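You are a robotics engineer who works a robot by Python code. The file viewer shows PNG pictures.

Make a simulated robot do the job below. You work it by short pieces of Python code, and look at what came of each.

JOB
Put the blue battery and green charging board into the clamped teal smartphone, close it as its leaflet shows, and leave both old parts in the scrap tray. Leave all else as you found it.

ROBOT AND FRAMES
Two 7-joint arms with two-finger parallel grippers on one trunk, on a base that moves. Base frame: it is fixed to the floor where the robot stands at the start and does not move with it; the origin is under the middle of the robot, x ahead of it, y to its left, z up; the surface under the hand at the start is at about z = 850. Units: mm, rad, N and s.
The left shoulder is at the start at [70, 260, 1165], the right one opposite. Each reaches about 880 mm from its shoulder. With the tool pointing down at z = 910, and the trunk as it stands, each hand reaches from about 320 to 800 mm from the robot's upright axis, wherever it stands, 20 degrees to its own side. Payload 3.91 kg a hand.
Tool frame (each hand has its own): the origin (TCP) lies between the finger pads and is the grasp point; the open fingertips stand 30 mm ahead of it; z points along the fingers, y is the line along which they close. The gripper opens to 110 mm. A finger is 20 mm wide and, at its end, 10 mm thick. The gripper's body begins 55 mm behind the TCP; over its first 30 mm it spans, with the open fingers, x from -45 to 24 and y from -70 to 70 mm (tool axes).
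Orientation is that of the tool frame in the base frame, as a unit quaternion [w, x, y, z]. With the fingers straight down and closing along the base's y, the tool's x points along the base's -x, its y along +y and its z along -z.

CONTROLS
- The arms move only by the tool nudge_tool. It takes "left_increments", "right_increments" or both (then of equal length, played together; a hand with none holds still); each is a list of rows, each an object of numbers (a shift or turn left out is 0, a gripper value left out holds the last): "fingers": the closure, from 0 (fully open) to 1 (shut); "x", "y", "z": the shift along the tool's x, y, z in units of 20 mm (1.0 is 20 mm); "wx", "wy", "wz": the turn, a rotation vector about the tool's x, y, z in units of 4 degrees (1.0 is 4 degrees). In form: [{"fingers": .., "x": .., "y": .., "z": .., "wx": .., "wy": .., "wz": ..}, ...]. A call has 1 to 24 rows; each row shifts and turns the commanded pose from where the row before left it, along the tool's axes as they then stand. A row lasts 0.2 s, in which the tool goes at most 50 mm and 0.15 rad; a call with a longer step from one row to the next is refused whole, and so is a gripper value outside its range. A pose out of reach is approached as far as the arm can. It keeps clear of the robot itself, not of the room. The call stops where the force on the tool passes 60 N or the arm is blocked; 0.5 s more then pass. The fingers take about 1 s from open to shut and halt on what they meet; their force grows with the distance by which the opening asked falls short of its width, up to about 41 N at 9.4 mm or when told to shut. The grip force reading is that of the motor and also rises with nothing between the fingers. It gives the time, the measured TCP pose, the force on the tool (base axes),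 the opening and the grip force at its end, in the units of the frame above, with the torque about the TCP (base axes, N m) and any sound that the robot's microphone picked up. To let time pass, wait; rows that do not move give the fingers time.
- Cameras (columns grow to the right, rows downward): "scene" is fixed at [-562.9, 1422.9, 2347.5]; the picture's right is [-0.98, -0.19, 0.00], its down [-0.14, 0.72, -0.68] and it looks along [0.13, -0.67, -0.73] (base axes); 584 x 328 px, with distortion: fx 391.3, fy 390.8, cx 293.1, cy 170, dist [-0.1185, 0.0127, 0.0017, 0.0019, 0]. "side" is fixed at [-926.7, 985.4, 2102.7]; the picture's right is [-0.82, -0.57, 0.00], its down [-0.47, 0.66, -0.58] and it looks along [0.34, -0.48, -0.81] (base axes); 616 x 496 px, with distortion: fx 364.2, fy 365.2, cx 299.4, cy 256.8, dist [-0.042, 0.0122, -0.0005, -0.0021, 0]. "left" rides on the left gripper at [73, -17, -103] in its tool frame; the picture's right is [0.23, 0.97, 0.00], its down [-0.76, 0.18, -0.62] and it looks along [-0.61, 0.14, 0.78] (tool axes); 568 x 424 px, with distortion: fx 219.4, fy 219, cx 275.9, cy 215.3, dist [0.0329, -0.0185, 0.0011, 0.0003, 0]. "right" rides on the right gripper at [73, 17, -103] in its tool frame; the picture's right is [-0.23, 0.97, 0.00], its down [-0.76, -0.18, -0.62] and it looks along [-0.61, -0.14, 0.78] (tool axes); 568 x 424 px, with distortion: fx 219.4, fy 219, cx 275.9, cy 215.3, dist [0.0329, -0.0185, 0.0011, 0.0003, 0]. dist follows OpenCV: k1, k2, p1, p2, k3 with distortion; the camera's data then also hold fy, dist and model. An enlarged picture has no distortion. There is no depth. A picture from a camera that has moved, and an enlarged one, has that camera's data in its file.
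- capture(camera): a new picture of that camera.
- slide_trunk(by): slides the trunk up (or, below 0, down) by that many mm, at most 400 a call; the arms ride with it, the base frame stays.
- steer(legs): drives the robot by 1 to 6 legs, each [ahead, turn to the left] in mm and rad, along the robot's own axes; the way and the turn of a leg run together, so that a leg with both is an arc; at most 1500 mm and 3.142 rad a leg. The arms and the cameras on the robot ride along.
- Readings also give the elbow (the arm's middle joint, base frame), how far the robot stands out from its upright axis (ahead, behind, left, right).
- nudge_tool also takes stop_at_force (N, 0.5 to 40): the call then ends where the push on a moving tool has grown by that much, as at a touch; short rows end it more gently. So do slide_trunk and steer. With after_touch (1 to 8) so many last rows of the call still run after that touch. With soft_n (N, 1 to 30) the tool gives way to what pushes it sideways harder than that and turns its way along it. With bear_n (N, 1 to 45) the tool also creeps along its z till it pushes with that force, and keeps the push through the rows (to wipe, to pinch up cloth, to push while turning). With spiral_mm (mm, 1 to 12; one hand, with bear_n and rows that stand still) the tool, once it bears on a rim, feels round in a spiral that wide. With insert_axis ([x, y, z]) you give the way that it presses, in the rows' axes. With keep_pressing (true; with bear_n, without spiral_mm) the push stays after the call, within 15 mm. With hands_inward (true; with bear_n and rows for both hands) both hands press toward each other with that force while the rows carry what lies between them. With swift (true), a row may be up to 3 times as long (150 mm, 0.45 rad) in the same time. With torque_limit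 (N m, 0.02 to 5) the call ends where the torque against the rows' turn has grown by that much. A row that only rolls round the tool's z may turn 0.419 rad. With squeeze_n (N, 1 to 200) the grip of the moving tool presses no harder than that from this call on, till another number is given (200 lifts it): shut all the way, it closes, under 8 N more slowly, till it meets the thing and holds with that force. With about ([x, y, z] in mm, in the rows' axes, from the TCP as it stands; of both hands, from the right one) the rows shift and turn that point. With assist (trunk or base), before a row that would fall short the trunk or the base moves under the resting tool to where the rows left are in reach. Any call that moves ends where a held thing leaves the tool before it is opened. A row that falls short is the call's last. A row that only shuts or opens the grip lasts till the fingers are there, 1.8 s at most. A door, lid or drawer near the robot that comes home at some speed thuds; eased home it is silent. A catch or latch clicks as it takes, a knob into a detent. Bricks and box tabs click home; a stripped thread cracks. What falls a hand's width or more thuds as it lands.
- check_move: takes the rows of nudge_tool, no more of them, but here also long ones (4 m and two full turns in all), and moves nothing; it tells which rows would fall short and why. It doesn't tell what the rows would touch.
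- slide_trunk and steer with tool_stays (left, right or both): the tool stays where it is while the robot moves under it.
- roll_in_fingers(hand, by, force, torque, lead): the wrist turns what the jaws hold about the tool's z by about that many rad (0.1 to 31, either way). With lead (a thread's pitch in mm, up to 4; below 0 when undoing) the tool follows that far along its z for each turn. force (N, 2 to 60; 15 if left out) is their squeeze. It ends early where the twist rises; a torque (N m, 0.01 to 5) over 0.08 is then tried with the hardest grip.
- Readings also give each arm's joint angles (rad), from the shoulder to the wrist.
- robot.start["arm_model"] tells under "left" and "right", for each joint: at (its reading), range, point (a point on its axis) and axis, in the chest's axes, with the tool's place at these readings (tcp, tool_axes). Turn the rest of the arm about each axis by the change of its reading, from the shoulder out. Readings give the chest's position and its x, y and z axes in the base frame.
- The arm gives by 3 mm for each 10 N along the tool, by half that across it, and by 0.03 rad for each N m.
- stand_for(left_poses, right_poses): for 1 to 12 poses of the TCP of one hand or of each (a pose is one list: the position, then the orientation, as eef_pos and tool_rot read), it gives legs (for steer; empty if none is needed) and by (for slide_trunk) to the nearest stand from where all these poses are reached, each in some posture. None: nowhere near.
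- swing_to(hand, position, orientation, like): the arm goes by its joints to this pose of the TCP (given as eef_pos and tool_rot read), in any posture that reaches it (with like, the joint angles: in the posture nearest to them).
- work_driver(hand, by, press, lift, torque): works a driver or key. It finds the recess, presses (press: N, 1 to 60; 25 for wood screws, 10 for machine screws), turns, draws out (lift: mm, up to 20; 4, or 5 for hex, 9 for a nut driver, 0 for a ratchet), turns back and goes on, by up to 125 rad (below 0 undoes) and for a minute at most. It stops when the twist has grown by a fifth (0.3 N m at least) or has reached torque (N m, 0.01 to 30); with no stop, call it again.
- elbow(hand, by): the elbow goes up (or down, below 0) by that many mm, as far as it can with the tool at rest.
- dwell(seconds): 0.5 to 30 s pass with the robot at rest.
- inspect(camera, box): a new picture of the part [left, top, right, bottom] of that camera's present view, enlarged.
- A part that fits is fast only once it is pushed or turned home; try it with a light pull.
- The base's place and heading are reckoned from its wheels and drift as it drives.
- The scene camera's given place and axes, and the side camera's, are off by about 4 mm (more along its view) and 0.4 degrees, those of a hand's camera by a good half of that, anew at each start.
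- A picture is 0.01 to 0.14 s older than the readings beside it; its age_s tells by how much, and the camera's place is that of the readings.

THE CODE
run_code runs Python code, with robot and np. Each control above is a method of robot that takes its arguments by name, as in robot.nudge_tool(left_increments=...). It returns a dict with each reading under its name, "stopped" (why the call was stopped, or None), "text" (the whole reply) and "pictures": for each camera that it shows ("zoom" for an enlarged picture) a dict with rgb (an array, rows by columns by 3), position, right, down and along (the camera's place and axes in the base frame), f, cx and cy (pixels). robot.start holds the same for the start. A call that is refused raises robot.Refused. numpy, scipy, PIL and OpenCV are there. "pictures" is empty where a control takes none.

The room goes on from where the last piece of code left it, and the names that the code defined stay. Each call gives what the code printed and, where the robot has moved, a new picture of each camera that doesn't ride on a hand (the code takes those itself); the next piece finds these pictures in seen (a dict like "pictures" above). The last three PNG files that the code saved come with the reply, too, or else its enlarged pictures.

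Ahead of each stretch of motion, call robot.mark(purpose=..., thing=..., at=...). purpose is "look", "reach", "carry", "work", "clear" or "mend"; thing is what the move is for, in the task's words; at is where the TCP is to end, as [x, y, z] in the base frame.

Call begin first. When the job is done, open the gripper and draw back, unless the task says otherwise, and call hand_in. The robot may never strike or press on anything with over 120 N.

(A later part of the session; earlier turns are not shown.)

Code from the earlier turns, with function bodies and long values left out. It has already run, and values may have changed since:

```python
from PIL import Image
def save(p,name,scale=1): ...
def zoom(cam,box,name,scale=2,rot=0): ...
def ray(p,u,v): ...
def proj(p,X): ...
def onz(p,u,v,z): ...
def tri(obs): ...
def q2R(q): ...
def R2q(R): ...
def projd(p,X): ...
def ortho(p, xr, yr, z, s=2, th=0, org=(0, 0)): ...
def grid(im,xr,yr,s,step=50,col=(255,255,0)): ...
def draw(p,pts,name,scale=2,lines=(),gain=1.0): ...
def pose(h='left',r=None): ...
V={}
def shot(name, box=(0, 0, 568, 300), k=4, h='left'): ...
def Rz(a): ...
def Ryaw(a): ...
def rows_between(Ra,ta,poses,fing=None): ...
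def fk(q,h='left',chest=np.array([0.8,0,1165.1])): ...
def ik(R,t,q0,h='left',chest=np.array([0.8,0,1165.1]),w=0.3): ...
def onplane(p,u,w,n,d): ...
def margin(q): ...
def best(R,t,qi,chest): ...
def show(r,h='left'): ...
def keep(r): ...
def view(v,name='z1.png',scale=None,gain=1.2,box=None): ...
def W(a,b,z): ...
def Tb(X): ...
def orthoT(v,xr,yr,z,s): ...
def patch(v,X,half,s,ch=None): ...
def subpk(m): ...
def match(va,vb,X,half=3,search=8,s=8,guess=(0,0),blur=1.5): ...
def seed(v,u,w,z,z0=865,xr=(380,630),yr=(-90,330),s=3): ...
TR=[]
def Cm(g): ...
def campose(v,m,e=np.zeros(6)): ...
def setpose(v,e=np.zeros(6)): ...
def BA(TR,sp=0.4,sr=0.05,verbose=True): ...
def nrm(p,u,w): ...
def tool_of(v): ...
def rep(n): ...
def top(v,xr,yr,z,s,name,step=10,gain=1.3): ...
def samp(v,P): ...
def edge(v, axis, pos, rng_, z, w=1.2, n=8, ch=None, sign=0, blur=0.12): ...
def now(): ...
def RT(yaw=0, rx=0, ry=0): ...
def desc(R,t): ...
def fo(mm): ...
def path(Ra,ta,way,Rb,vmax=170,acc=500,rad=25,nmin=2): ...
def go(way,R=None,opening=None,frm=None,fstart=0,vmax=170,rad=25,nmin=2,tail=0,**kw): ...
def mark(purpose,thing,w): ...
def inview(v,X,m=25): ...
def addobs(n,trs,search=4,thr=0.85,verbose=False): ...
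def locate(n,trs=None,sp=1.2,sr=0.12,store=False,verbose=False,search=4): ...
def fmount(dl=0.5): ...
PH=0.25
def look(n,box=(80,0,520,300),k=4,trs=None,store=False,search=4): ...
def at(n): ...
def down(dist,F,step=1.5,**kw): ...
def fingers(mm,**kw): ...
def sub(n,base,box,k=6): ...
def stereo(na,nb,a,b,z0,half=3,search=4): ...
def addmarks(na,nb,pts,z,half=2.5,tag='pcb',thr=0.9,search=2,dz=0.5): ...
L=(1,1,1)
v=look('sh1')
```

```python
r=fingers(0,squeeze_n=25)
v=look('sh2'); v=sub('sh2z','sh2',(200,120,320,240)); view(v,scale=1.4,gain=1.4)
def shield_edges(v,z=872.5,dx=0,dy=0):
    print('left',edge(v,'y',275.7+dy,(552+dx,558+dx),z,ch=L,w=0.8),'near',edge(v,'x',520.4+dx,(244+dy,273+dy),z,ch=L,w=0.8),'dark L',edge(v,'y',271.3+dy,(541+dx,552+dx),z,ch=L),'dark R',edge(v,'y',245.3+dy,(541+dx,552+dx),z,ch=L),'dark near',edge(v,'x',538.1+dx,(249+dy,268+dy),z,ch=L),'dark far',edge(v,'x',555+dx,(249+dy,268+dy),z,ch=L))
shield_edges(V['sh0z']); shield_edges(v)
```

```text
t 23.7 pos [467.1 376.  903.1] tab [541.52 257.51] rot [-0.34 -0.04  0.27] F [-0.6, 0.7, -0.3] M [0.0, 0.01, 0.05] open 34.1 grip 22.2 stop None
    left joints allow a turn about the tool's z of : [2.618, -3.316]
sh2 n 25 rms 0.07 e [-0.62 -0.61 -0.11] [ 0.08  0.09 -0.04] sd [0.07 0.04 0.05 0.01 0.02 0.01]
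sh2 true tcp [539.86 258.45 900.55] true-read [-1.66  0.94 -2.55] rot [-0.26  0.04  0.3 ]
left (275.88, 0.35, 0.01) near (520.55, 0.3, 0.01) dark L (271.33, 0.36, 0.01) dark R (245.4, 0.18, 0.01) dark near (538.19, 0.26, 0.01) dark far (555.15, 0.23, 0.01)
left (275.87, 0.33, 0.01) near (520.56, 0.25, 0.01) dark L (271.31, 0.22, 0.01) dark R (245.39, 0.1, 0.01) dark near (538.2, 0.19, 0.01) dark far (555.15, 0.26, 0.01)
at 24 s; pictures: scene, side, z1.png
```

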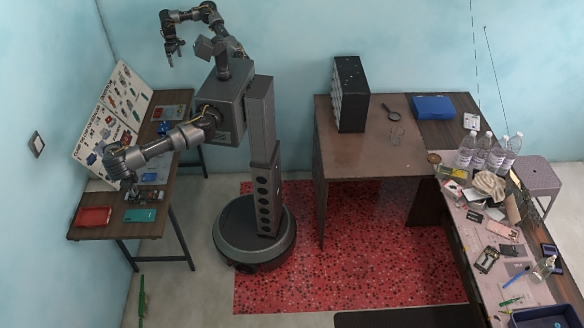

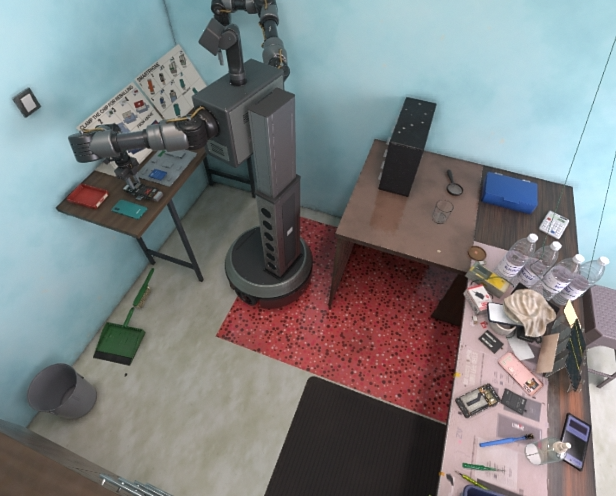

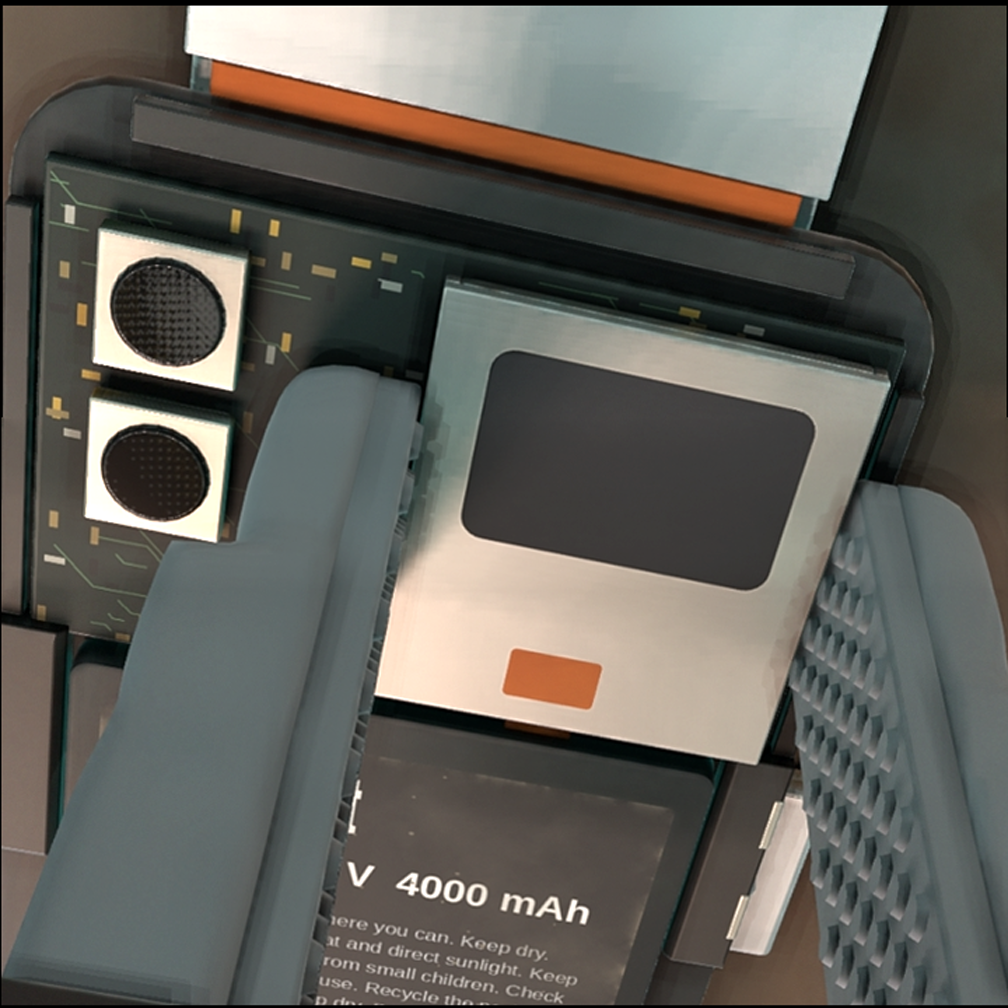

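```python
def pull(n,zs,F):
    Ra,ta=at(n); rows=rows_between(Ra,ta,[(Ra,ta+np.array([0,0,z])) for z in zs])
    return keep(robot.nudge_tool(left_increments=rows,stop_at_force=F))
mark('work','metal shield over the battery connector',(539.9,258.4,918))
r=pull('sh2',[1,3,5.5,8,11,14,17],25)
v=look('sh3'); v=sub('sh3z','sh3',(200,100,320,240)); view(v,scale=1.3,gain=1.4)
```

```text
t 25.5 pos [466.2 376.4 917.6] tab [540.74 258.11] rot [-0.34 -0.04  0.27] F [0.7, 0.3, -0.4] M [0.02, 0.05, 0.0] open 34.1 grip 22.0 stop None
    left joints allow a turn about the tool's z of : [2.618, -3.316]
    heard : pop
sh3 n 30 rms 0.1 e [-0.12  1.3  -0.16] [0.14 0.06 0.02] sd [0.08 0.04 0.05 0.01 0.02 0.01]
sh3 true tcp [539.01 258.41 916.78] true-read [-1.73  0.3  -0.82] rot [-0.27  0.03  0.3 ]
at 26 s; pictures: scene, side, z1.png
```

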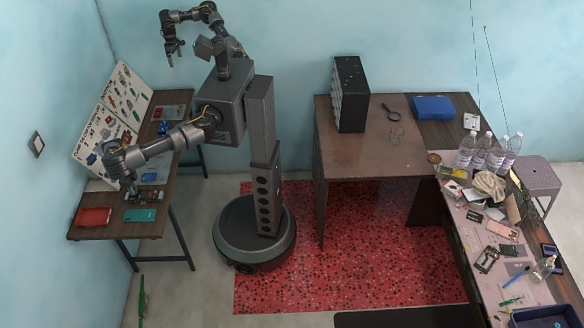

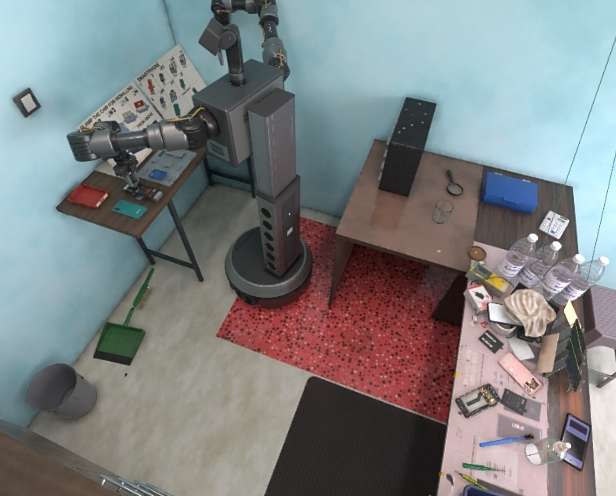

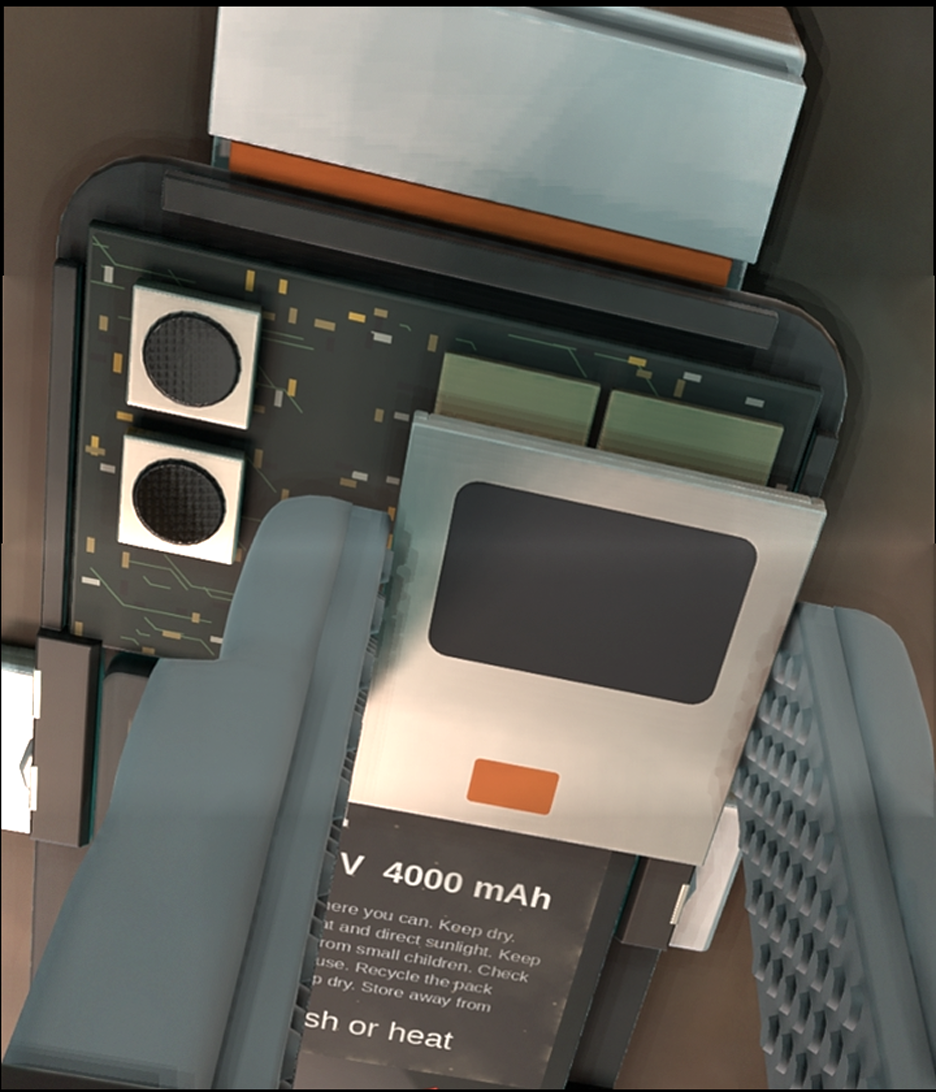

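```python
mark('carry','metal shield over the battery connector',(574,63.5,887.5))
r=go([(556,160,926),(574,63.5,918),(574,63.5,892)],RT(0.3,-0.1,0),frm=at('sh3'),vmax=190)
r=down(8,2.0)
v=look('sh4',box=(0,0,480,300)); view(v,scale=0.7)
```

```text
t 28.0 pos [547.2 192.8 895.2] tab [576.98  60.74] rot [-0.09 -0.24  0.27] F [0.9, -0.1, 0.2] M [0.01, 0.01, 0.01] open 34.1 grip 22.7 stop None
    left joints allow a turn about the tool's z of : [2.967, -3.142]
   rows 10 now [575.77  60.51 892.92] [-0.13 -0.34  0.34]
t 29.6 pos [545.8 194.  890.9] tab [575.9   62.23] rot [-0.09 -0.24  0.27] F [0.1, 0.3, 0.5] M [-0.01, 0.01, 0.01] open 34.1 grip 23.3 stop stopped in row 6 (left hand): the force on the tool changed by as much as was asked; the commanded pose now lies on the row's line, as far along as the tool got
    left joints allow a turn about the tool's z of : [2.967, -3.316]
   now [574.81  61.83 889.56] [-0.2  -0.33  0.28]
sh4 n 16 rms 0.12 e [-0.91  1.09 -0.28] [ 0.11  0.04 -0.03] sd [0.09 0.09 0.07 0.03 0.03 0.01]
sh4 true tcp [573.83  63.15 889.29] true-read [-2.07  0.92 -1.61] rot [-0.09 -0.29  0.25]
at 30 s; pictures: scene, side, z1.png
```

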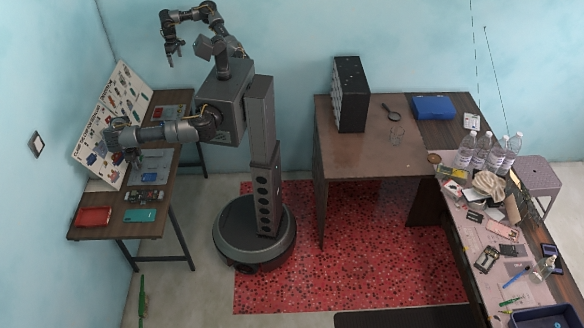

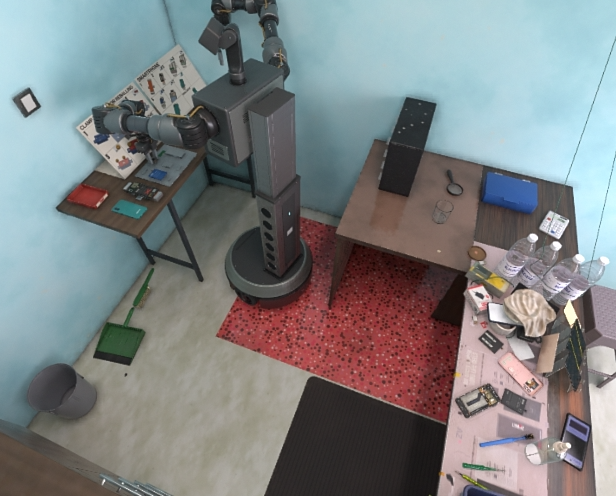

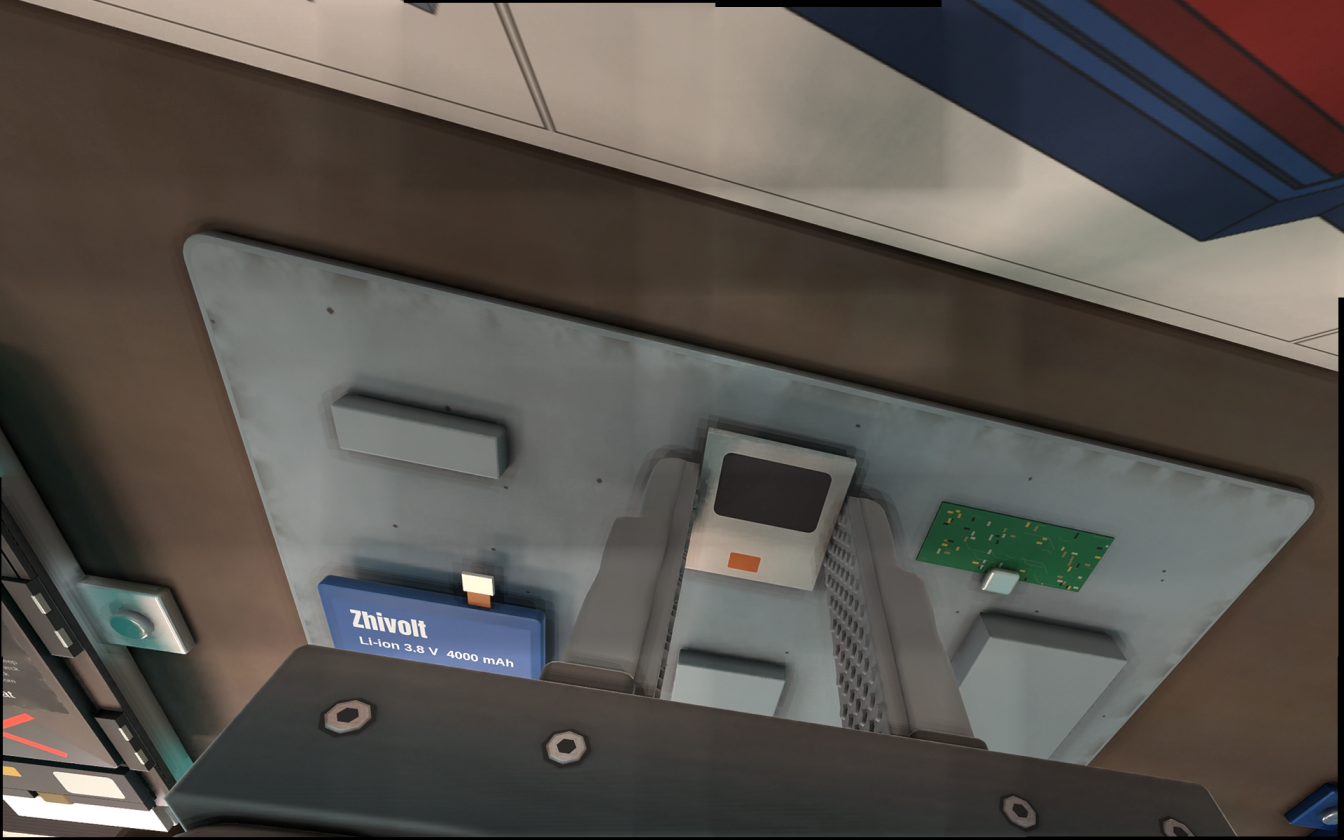

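```python
mark('clear','metal shield over the battery connector',(574,63.2,915))
fingers(42)
v=shot('sh5',box=(150,100,440,260)); setpose(v,V['sh4']['e']); view(v,'z2.png',scale=1)
mark('reach','old battery',(482.3,272.7,918))
r=go([(573.8,63.2,928),(482.3,272.7,938),(482.3,272.7,918)],RT(0.3),opening=66,frm=at('sh4'),fstart=0.3,vmax=200)
v=look('ob0',box=(60,0,568,300),store=True); view(v,scale=0.68)
```

```text
t 30.5 pos [546.  193.9 890.7] tab [576.07  62.09] rot [-0.09 -0.24  0.27] F [0.4, -0.6, -0.3] M [0.0, 0.01, 0.01] open 42.3 grip 0.2 stop None
    left joints allow a turn about the tool's z of : [2.967, -3.316]
t 33.1 pos [406.9 377.4 920.4] tab [483.28 272.83] rot [-0.01  0.11  0.27] F [-0.4, -0.3, 0.0] M [-0.02, 0.0, -0.01] open 65.9 grip 0.0 stop None
    left joints allow a turn about the tool's z of : [2.618, -3.142]
   rows 11 now [482.65 272.14 917.43] [-0.13  0.06  0.3 ]
ob0 n 31 rms 0.09 e [-0.14  0.49  0.66] [ 0.02  0.09 -0.04] sd [0.05 0.03 0.04 0.01 0.02 0.01]
ob0 true tcp [482.34 272.73 918.21] true-read [-0.95 -0.1  -2.19] rot [-0.11  0.15  0.25]
at 33 s; pictures: scene, side, z2.png, z1.png
```

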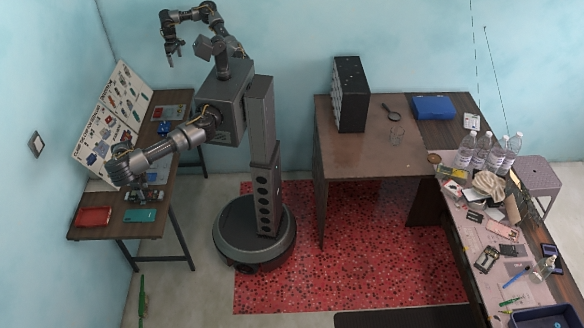

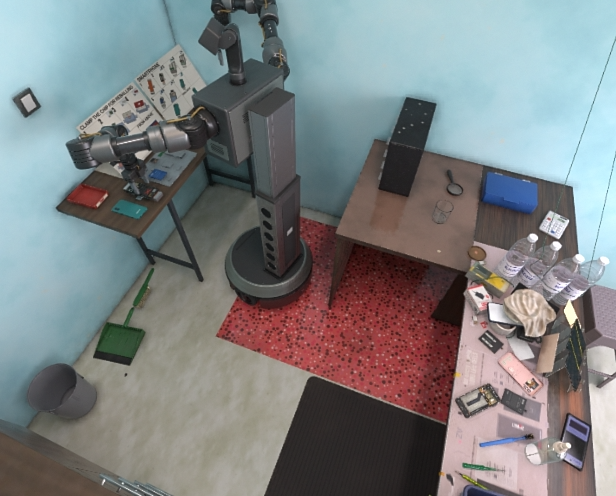

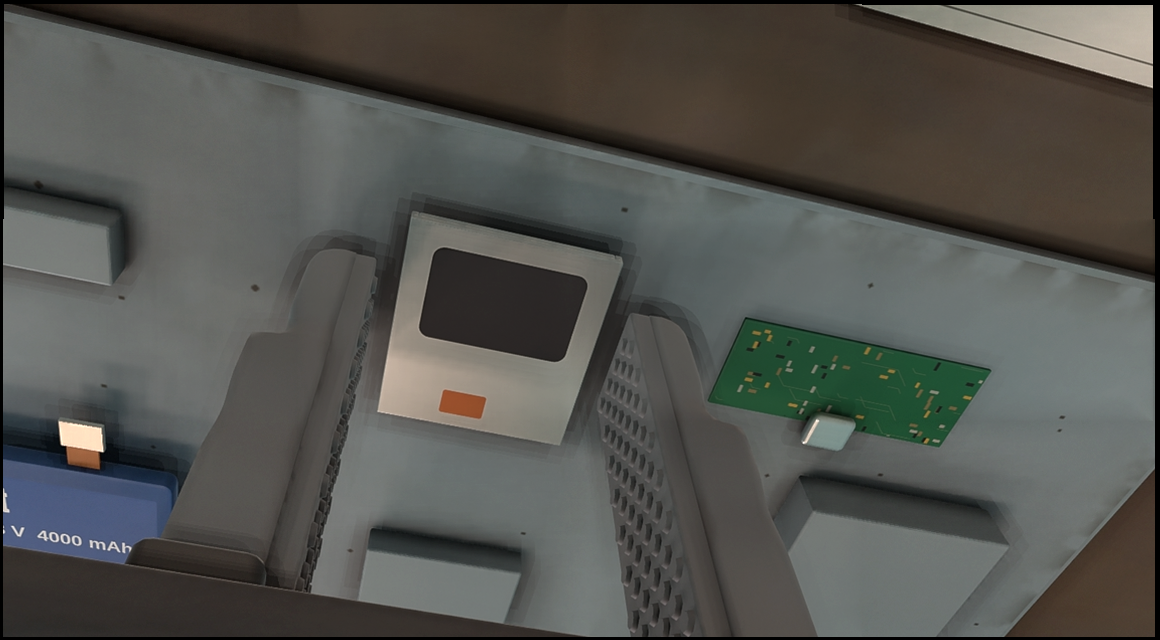

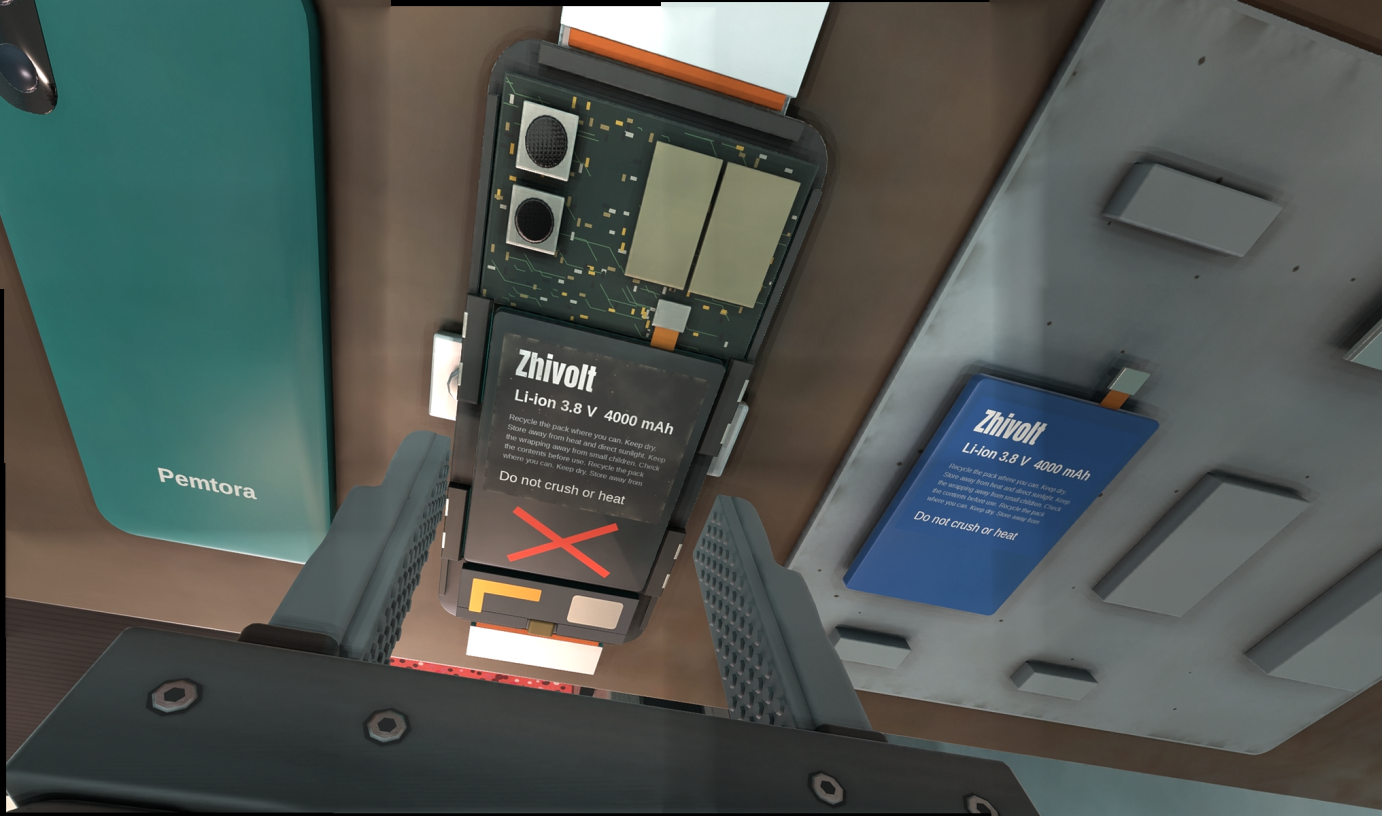

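```python
v=sub('ob0z','ob0',(205,5,375,260))
addmarks('ob0z','sh3z',[(559.5,290),(559.5,257.5),(559,252.5),(541.5,303),(550,288),(551,278),(531,303),(524,294)],869.8,half=2)
top(v,(405,575),(228,318),872.6,8,'z1.png',step=5,gain=1.7)
print('bat L',edge(v,'y',301.5,(472,492),872,ch=L,w=1),'R',edge(v,'y',244,(472,492),872,ch=L,w=1),'far',edge(v,'x',518.5,(268,295),872,ch=L,w=1),'near',edge(v,'x',444,(250,295),872.3,ch=L,w=1))
view(v,'z2.png',scale=1.4,gain=1.7,box=(50,700,800,1500))
```

```text
[559.5  289.98 869.9 ] [559.5  257.5  869.76] [550.   287.98 869.85] [551.   278.01 869.84] [524.02 293.99 869.89] added 5
bat L (301.42, 2.23, 0.17) R (243.54, 0.41, 0.01) far (518.15, 0.24, 0.01) near (443.68, 0.35, 0.01)
at 33 s; pictures: z1.png, z2.png
```

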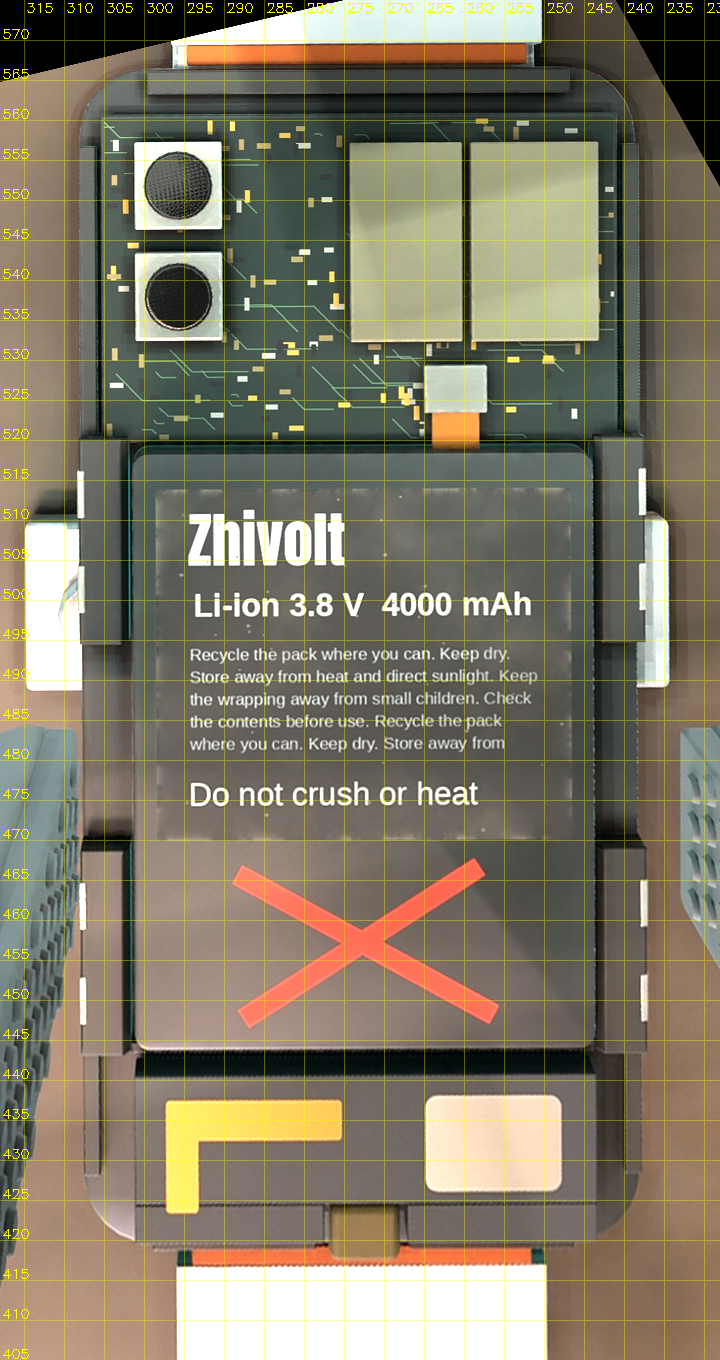

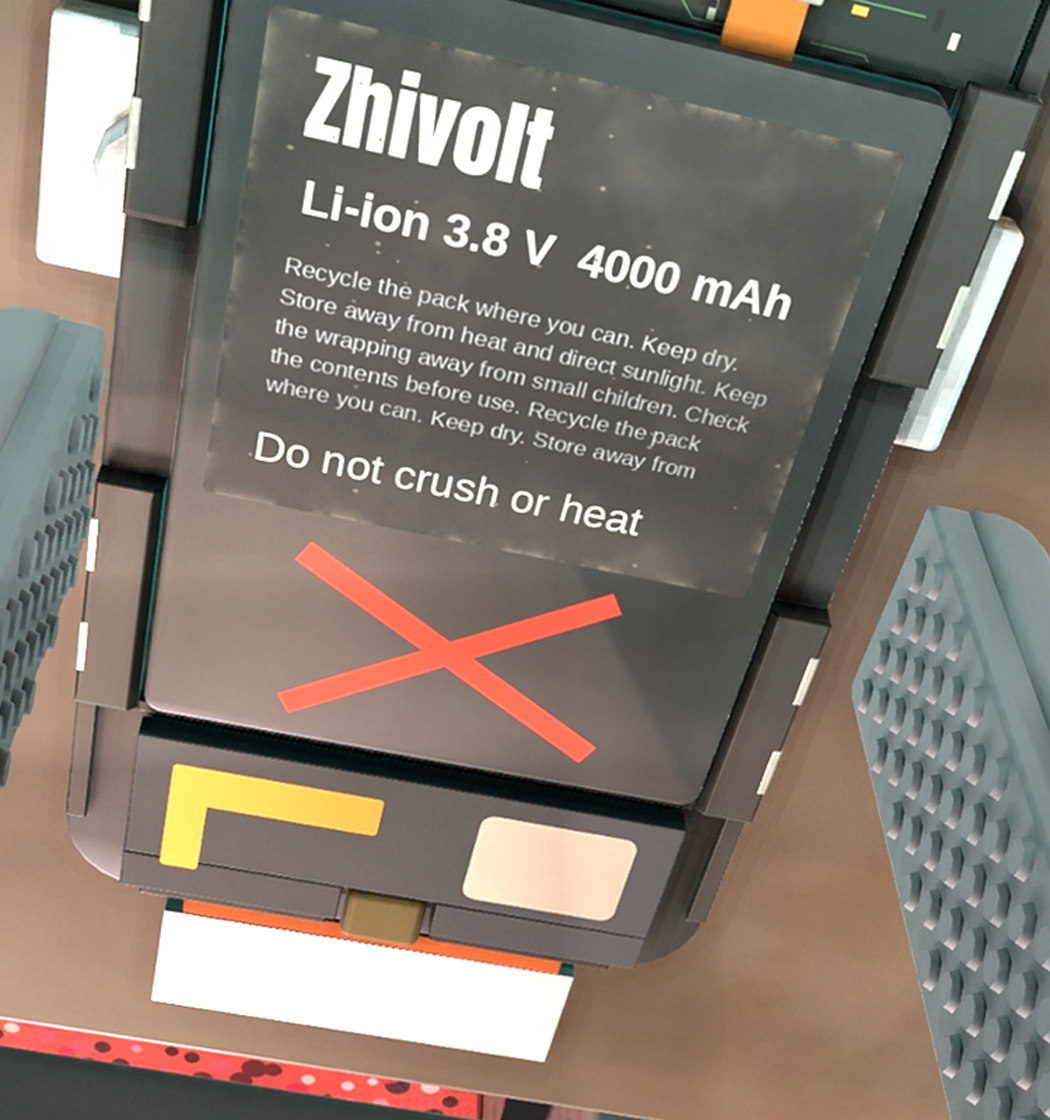

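```python
mark('reach','old battery',(481.1,272.6,899.8))
r=go([(481.1,272.6,899.8)],RT(0.28,-0.05,0.08),frm=at('ob0'),nmin=5,stop_at_force=3)
v=look('ob1'); view(v,scale=0.7)
```

```text
t 34.4 pos [406.6 377.7 902.1] tab [483.06 273.19] rot [-0.01  0.11  0.15] F [-0.4, -0.2, 0.5] M [-0.02, 0.0, -0.02] open 65.9 grip 0.1 stop None
    left joints allow a turn about the tool's z of : [2.618, -3.316]
   rows 5 now [482.12 273.36 900.88] [-0.26 -0.01  0.17]
ob1 n 33 rms 0.1 e [-0.14 -0.06 -0.55] [0.14 0.13 0.07] sd [0.06 0.02 0.04 0.01 0.03 0.  ]
ob1 true tcp [481.77 273.46 900.45] true-read [-1.29  0.27 -1.65] rot [-0.12  0.12  0.23]
at 34 s; pictures: scene, side, z1.png
```

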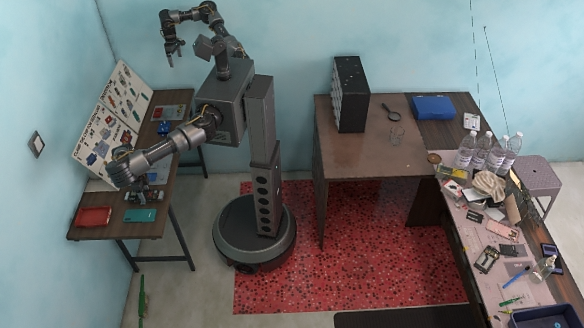

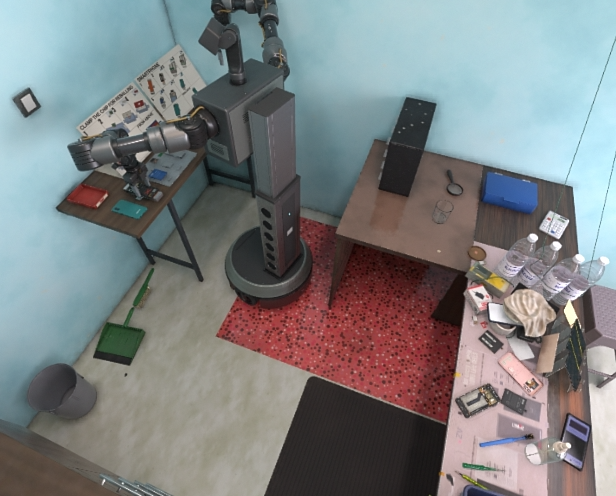

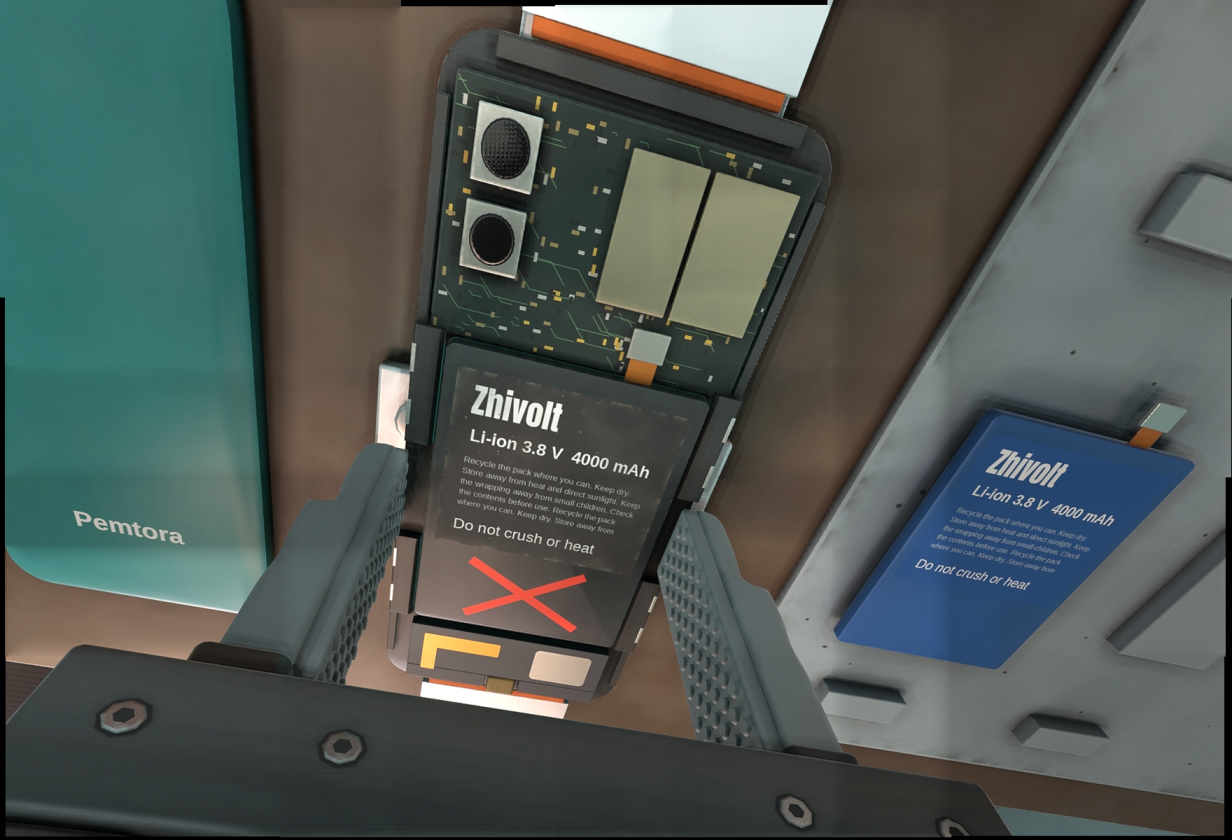

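```python
Ra,ta=at('ob1')
rows=rows_between(Ra,ta,[(Ra,W(481.3,272.75,899.6))]*2,[None,1.0])
r=keep(robot.nudge_tool(left_increments=rows,squeeze_n=25))
v=look('ob2'); v=sub('ob2z','ob2',(205,60,375,260))
for t in TR:
    if t.get('part')=='oldbat': t['gone']=True
mark('work','old battery',(481.2,272.6,922))
r=pull('ob2',[1,3,5.5,8,11,14,17,20,22],30)
v=look('ob3'); view(v,scale=0.7)
```

```text
t 35.4 pos [405.1 376.9 902.3] tab [481.42 272.76] rot [-0.01  0.11  0.15] F [0.7, -0.3, 0.3] M [0.04, 0.01, 0.02] open 57.3 grip 22.5 stop None
    left joints allow a turn about the tool's z of : [2.618, -3.316]
ob2 n 33 rms 0.1 e [1.76 1.18 0.39] [ 0.1  -0.02 -0.06] sd [0.06 0.02 0.04 0.01 0.02 0.  ]
ob2 true tcp [480.87 272.55 898.99] true-read [-0.55 -0.2  -3.31] rot [-0.08  0.13  0.24]
t 37.7 pos [405.3 376.7 922.4] tab [481.57 272.52] rot [-0.14  0.21  0.15] F [-0.5, 0.0, -0.6] M [0.02, 0.0, 0.0] open 57.3 grip 22.8 stop None
    left joints allow a turn about the tool's z of : [2.793, -3.142]
    heard : pop
ob3 n 29 rms 0.12 e [ 1.1  -0.37  1.39] [ 0.17 -0.01  0.08] sd [0.06 0.04 0.05 0.02 0.02 0.  ]
ob3 true tcp [481.63 272.04 921.44] true-read [ 0.07 -0.47 -0.96] rot [-0.11  0.16  0.23]
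at 38 s; pictures: scene, side, z1.png
```

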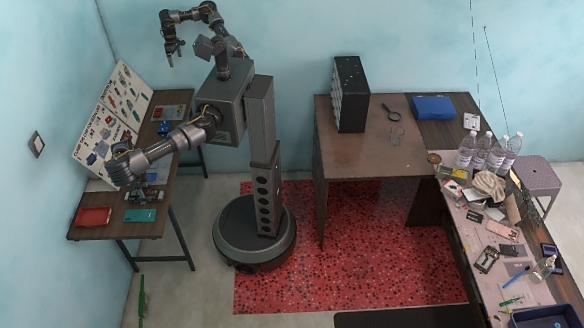

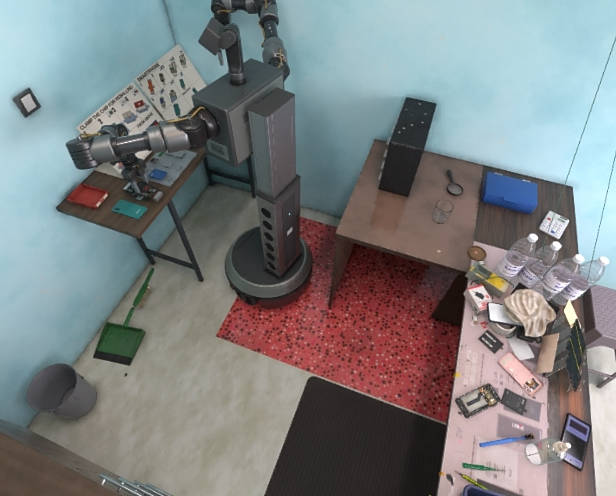

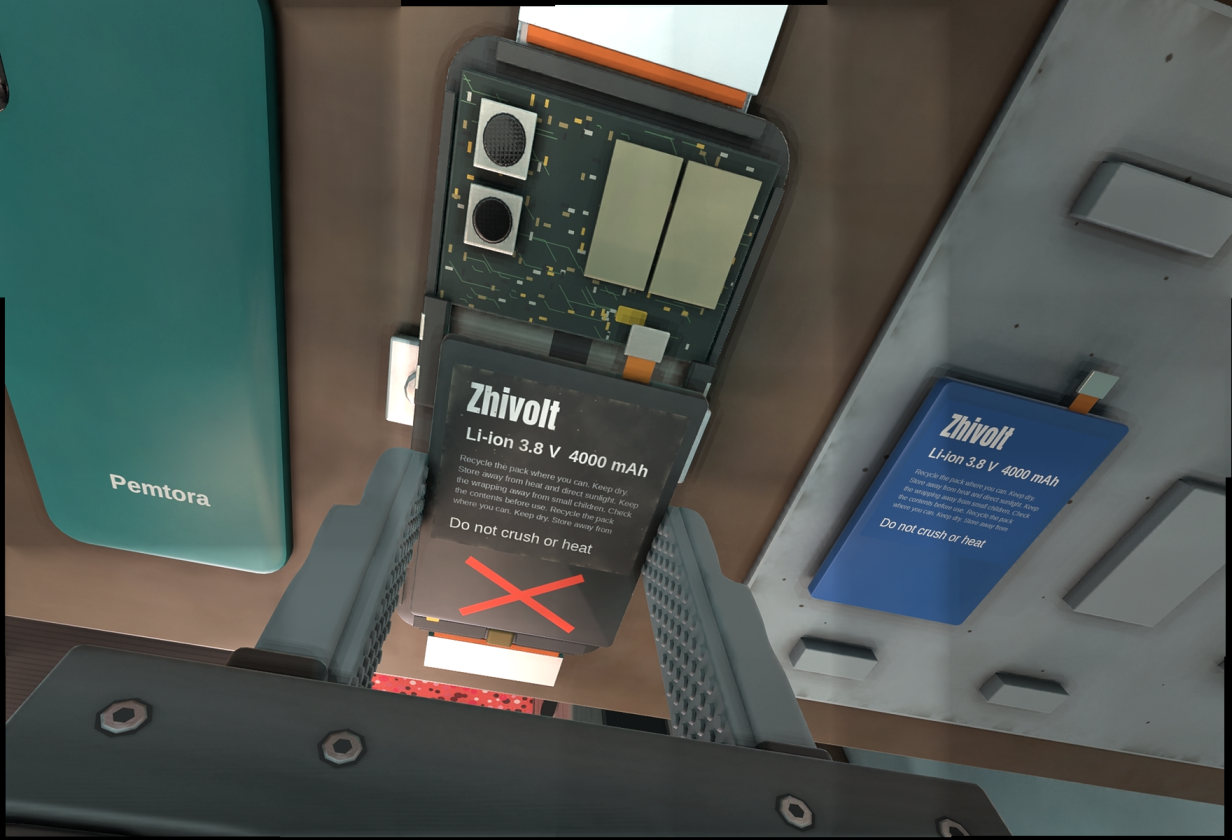

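```python
a=top(V['start'],(615,830),(320,490),870,4,None); b=top(V['up'],(615,830),(320,490),870,4,None)
Image.fromarray(np.hstack([a,b])).save('z1.png')
a=top(V['start'],(615,830),(320,490),850,4,None); b=top(V['up'],(615,830),(320,490),850,4,None)
Image.fromarray(np.hstack([a,b])).save('z2.png')
Ra,ta=at('ob3')
print(robot.check_move(left_increments=rows_between(Ra,ta,[(RT(0.3),W(*w)) for w in [(600,350,945),(735,395,945),(735,395,882),(660,395,882)]]))['text'])
```

```text
every row is in reach
at 38 s; pictures: scene, side, z1.png, z2.png
```

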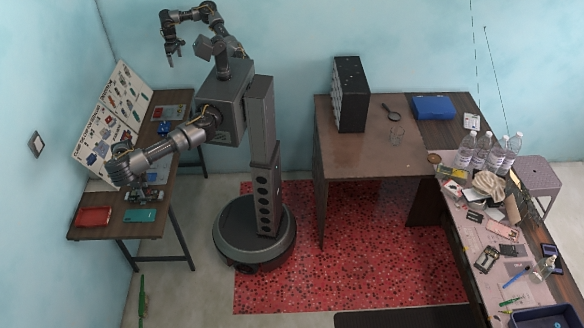

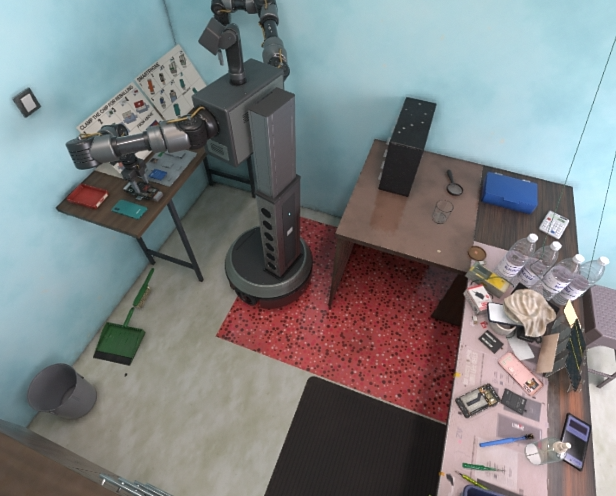

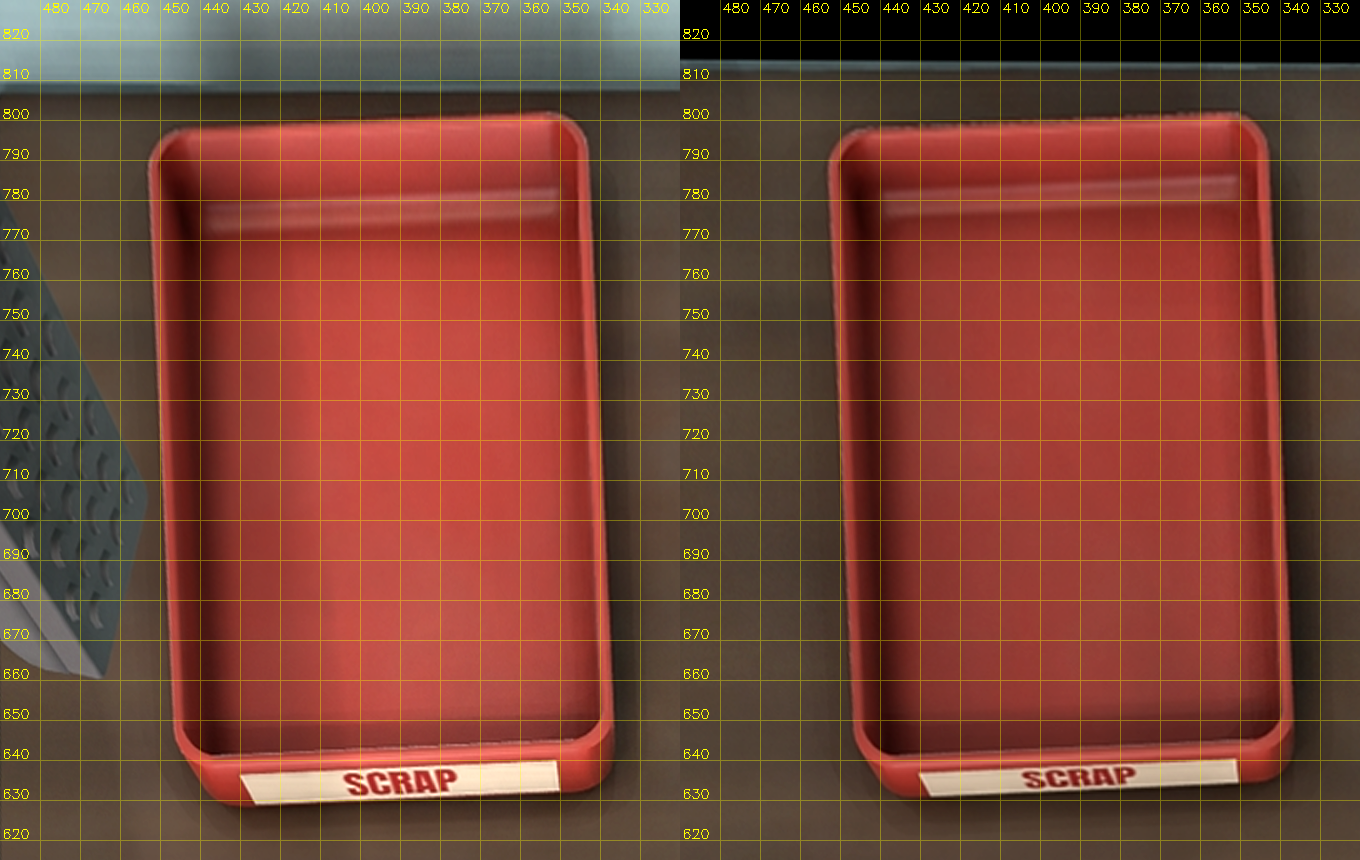

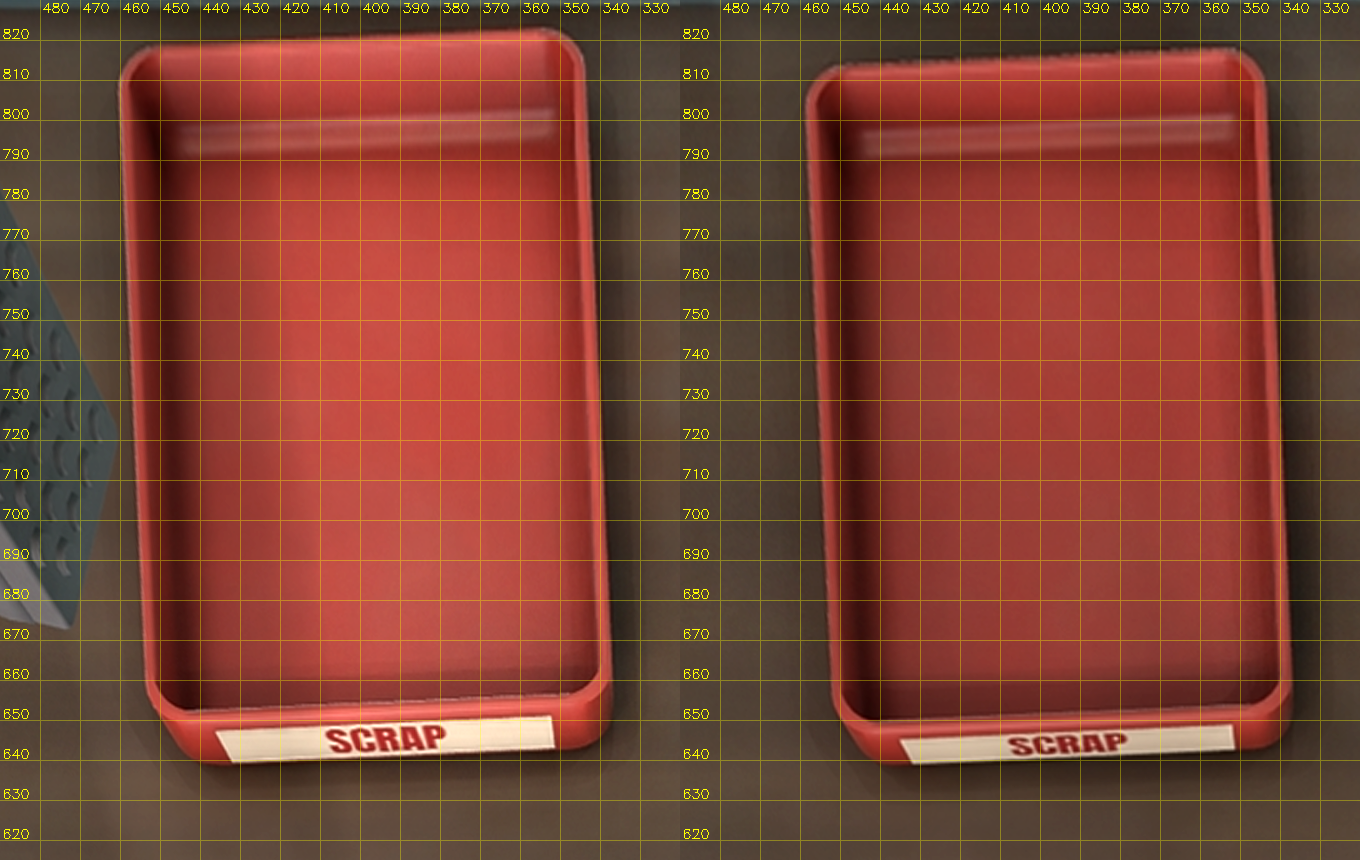

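```python
v=V['start']
for u,w in [(1560,515),(1690,515),(2100,511)]: print('wall foot',np.round(Tb(onz(v,u,w,0)),1))
for u,w in [(950,985),(1400,983)]: print('table far edge',np.round(Tb(onz(v,u,w,848)),1))
print(np.round(Tb(onz(V['sh4'],800,560,848)),1))
zoom('scene',[55,190,125,245],'z1.png'); zoom('side',[45,165,125,230],'z2.png');
```

```text
wall foot [833.  936.9   0. ]
wall foot [ 833.9 1110.1    0. ]
wall foot [ 831.4 1652.9    0. ]
table far edge [831.  239.4 848. ]
table far edge [830.7 500.2 848. ]
[588.7 116.4 848. ]
5.59 times; it has an f, cx and cy of its own
7.44 times; it has an f, cx and cy of its own
at 38 s; pictures: z1.png, z2.png
```

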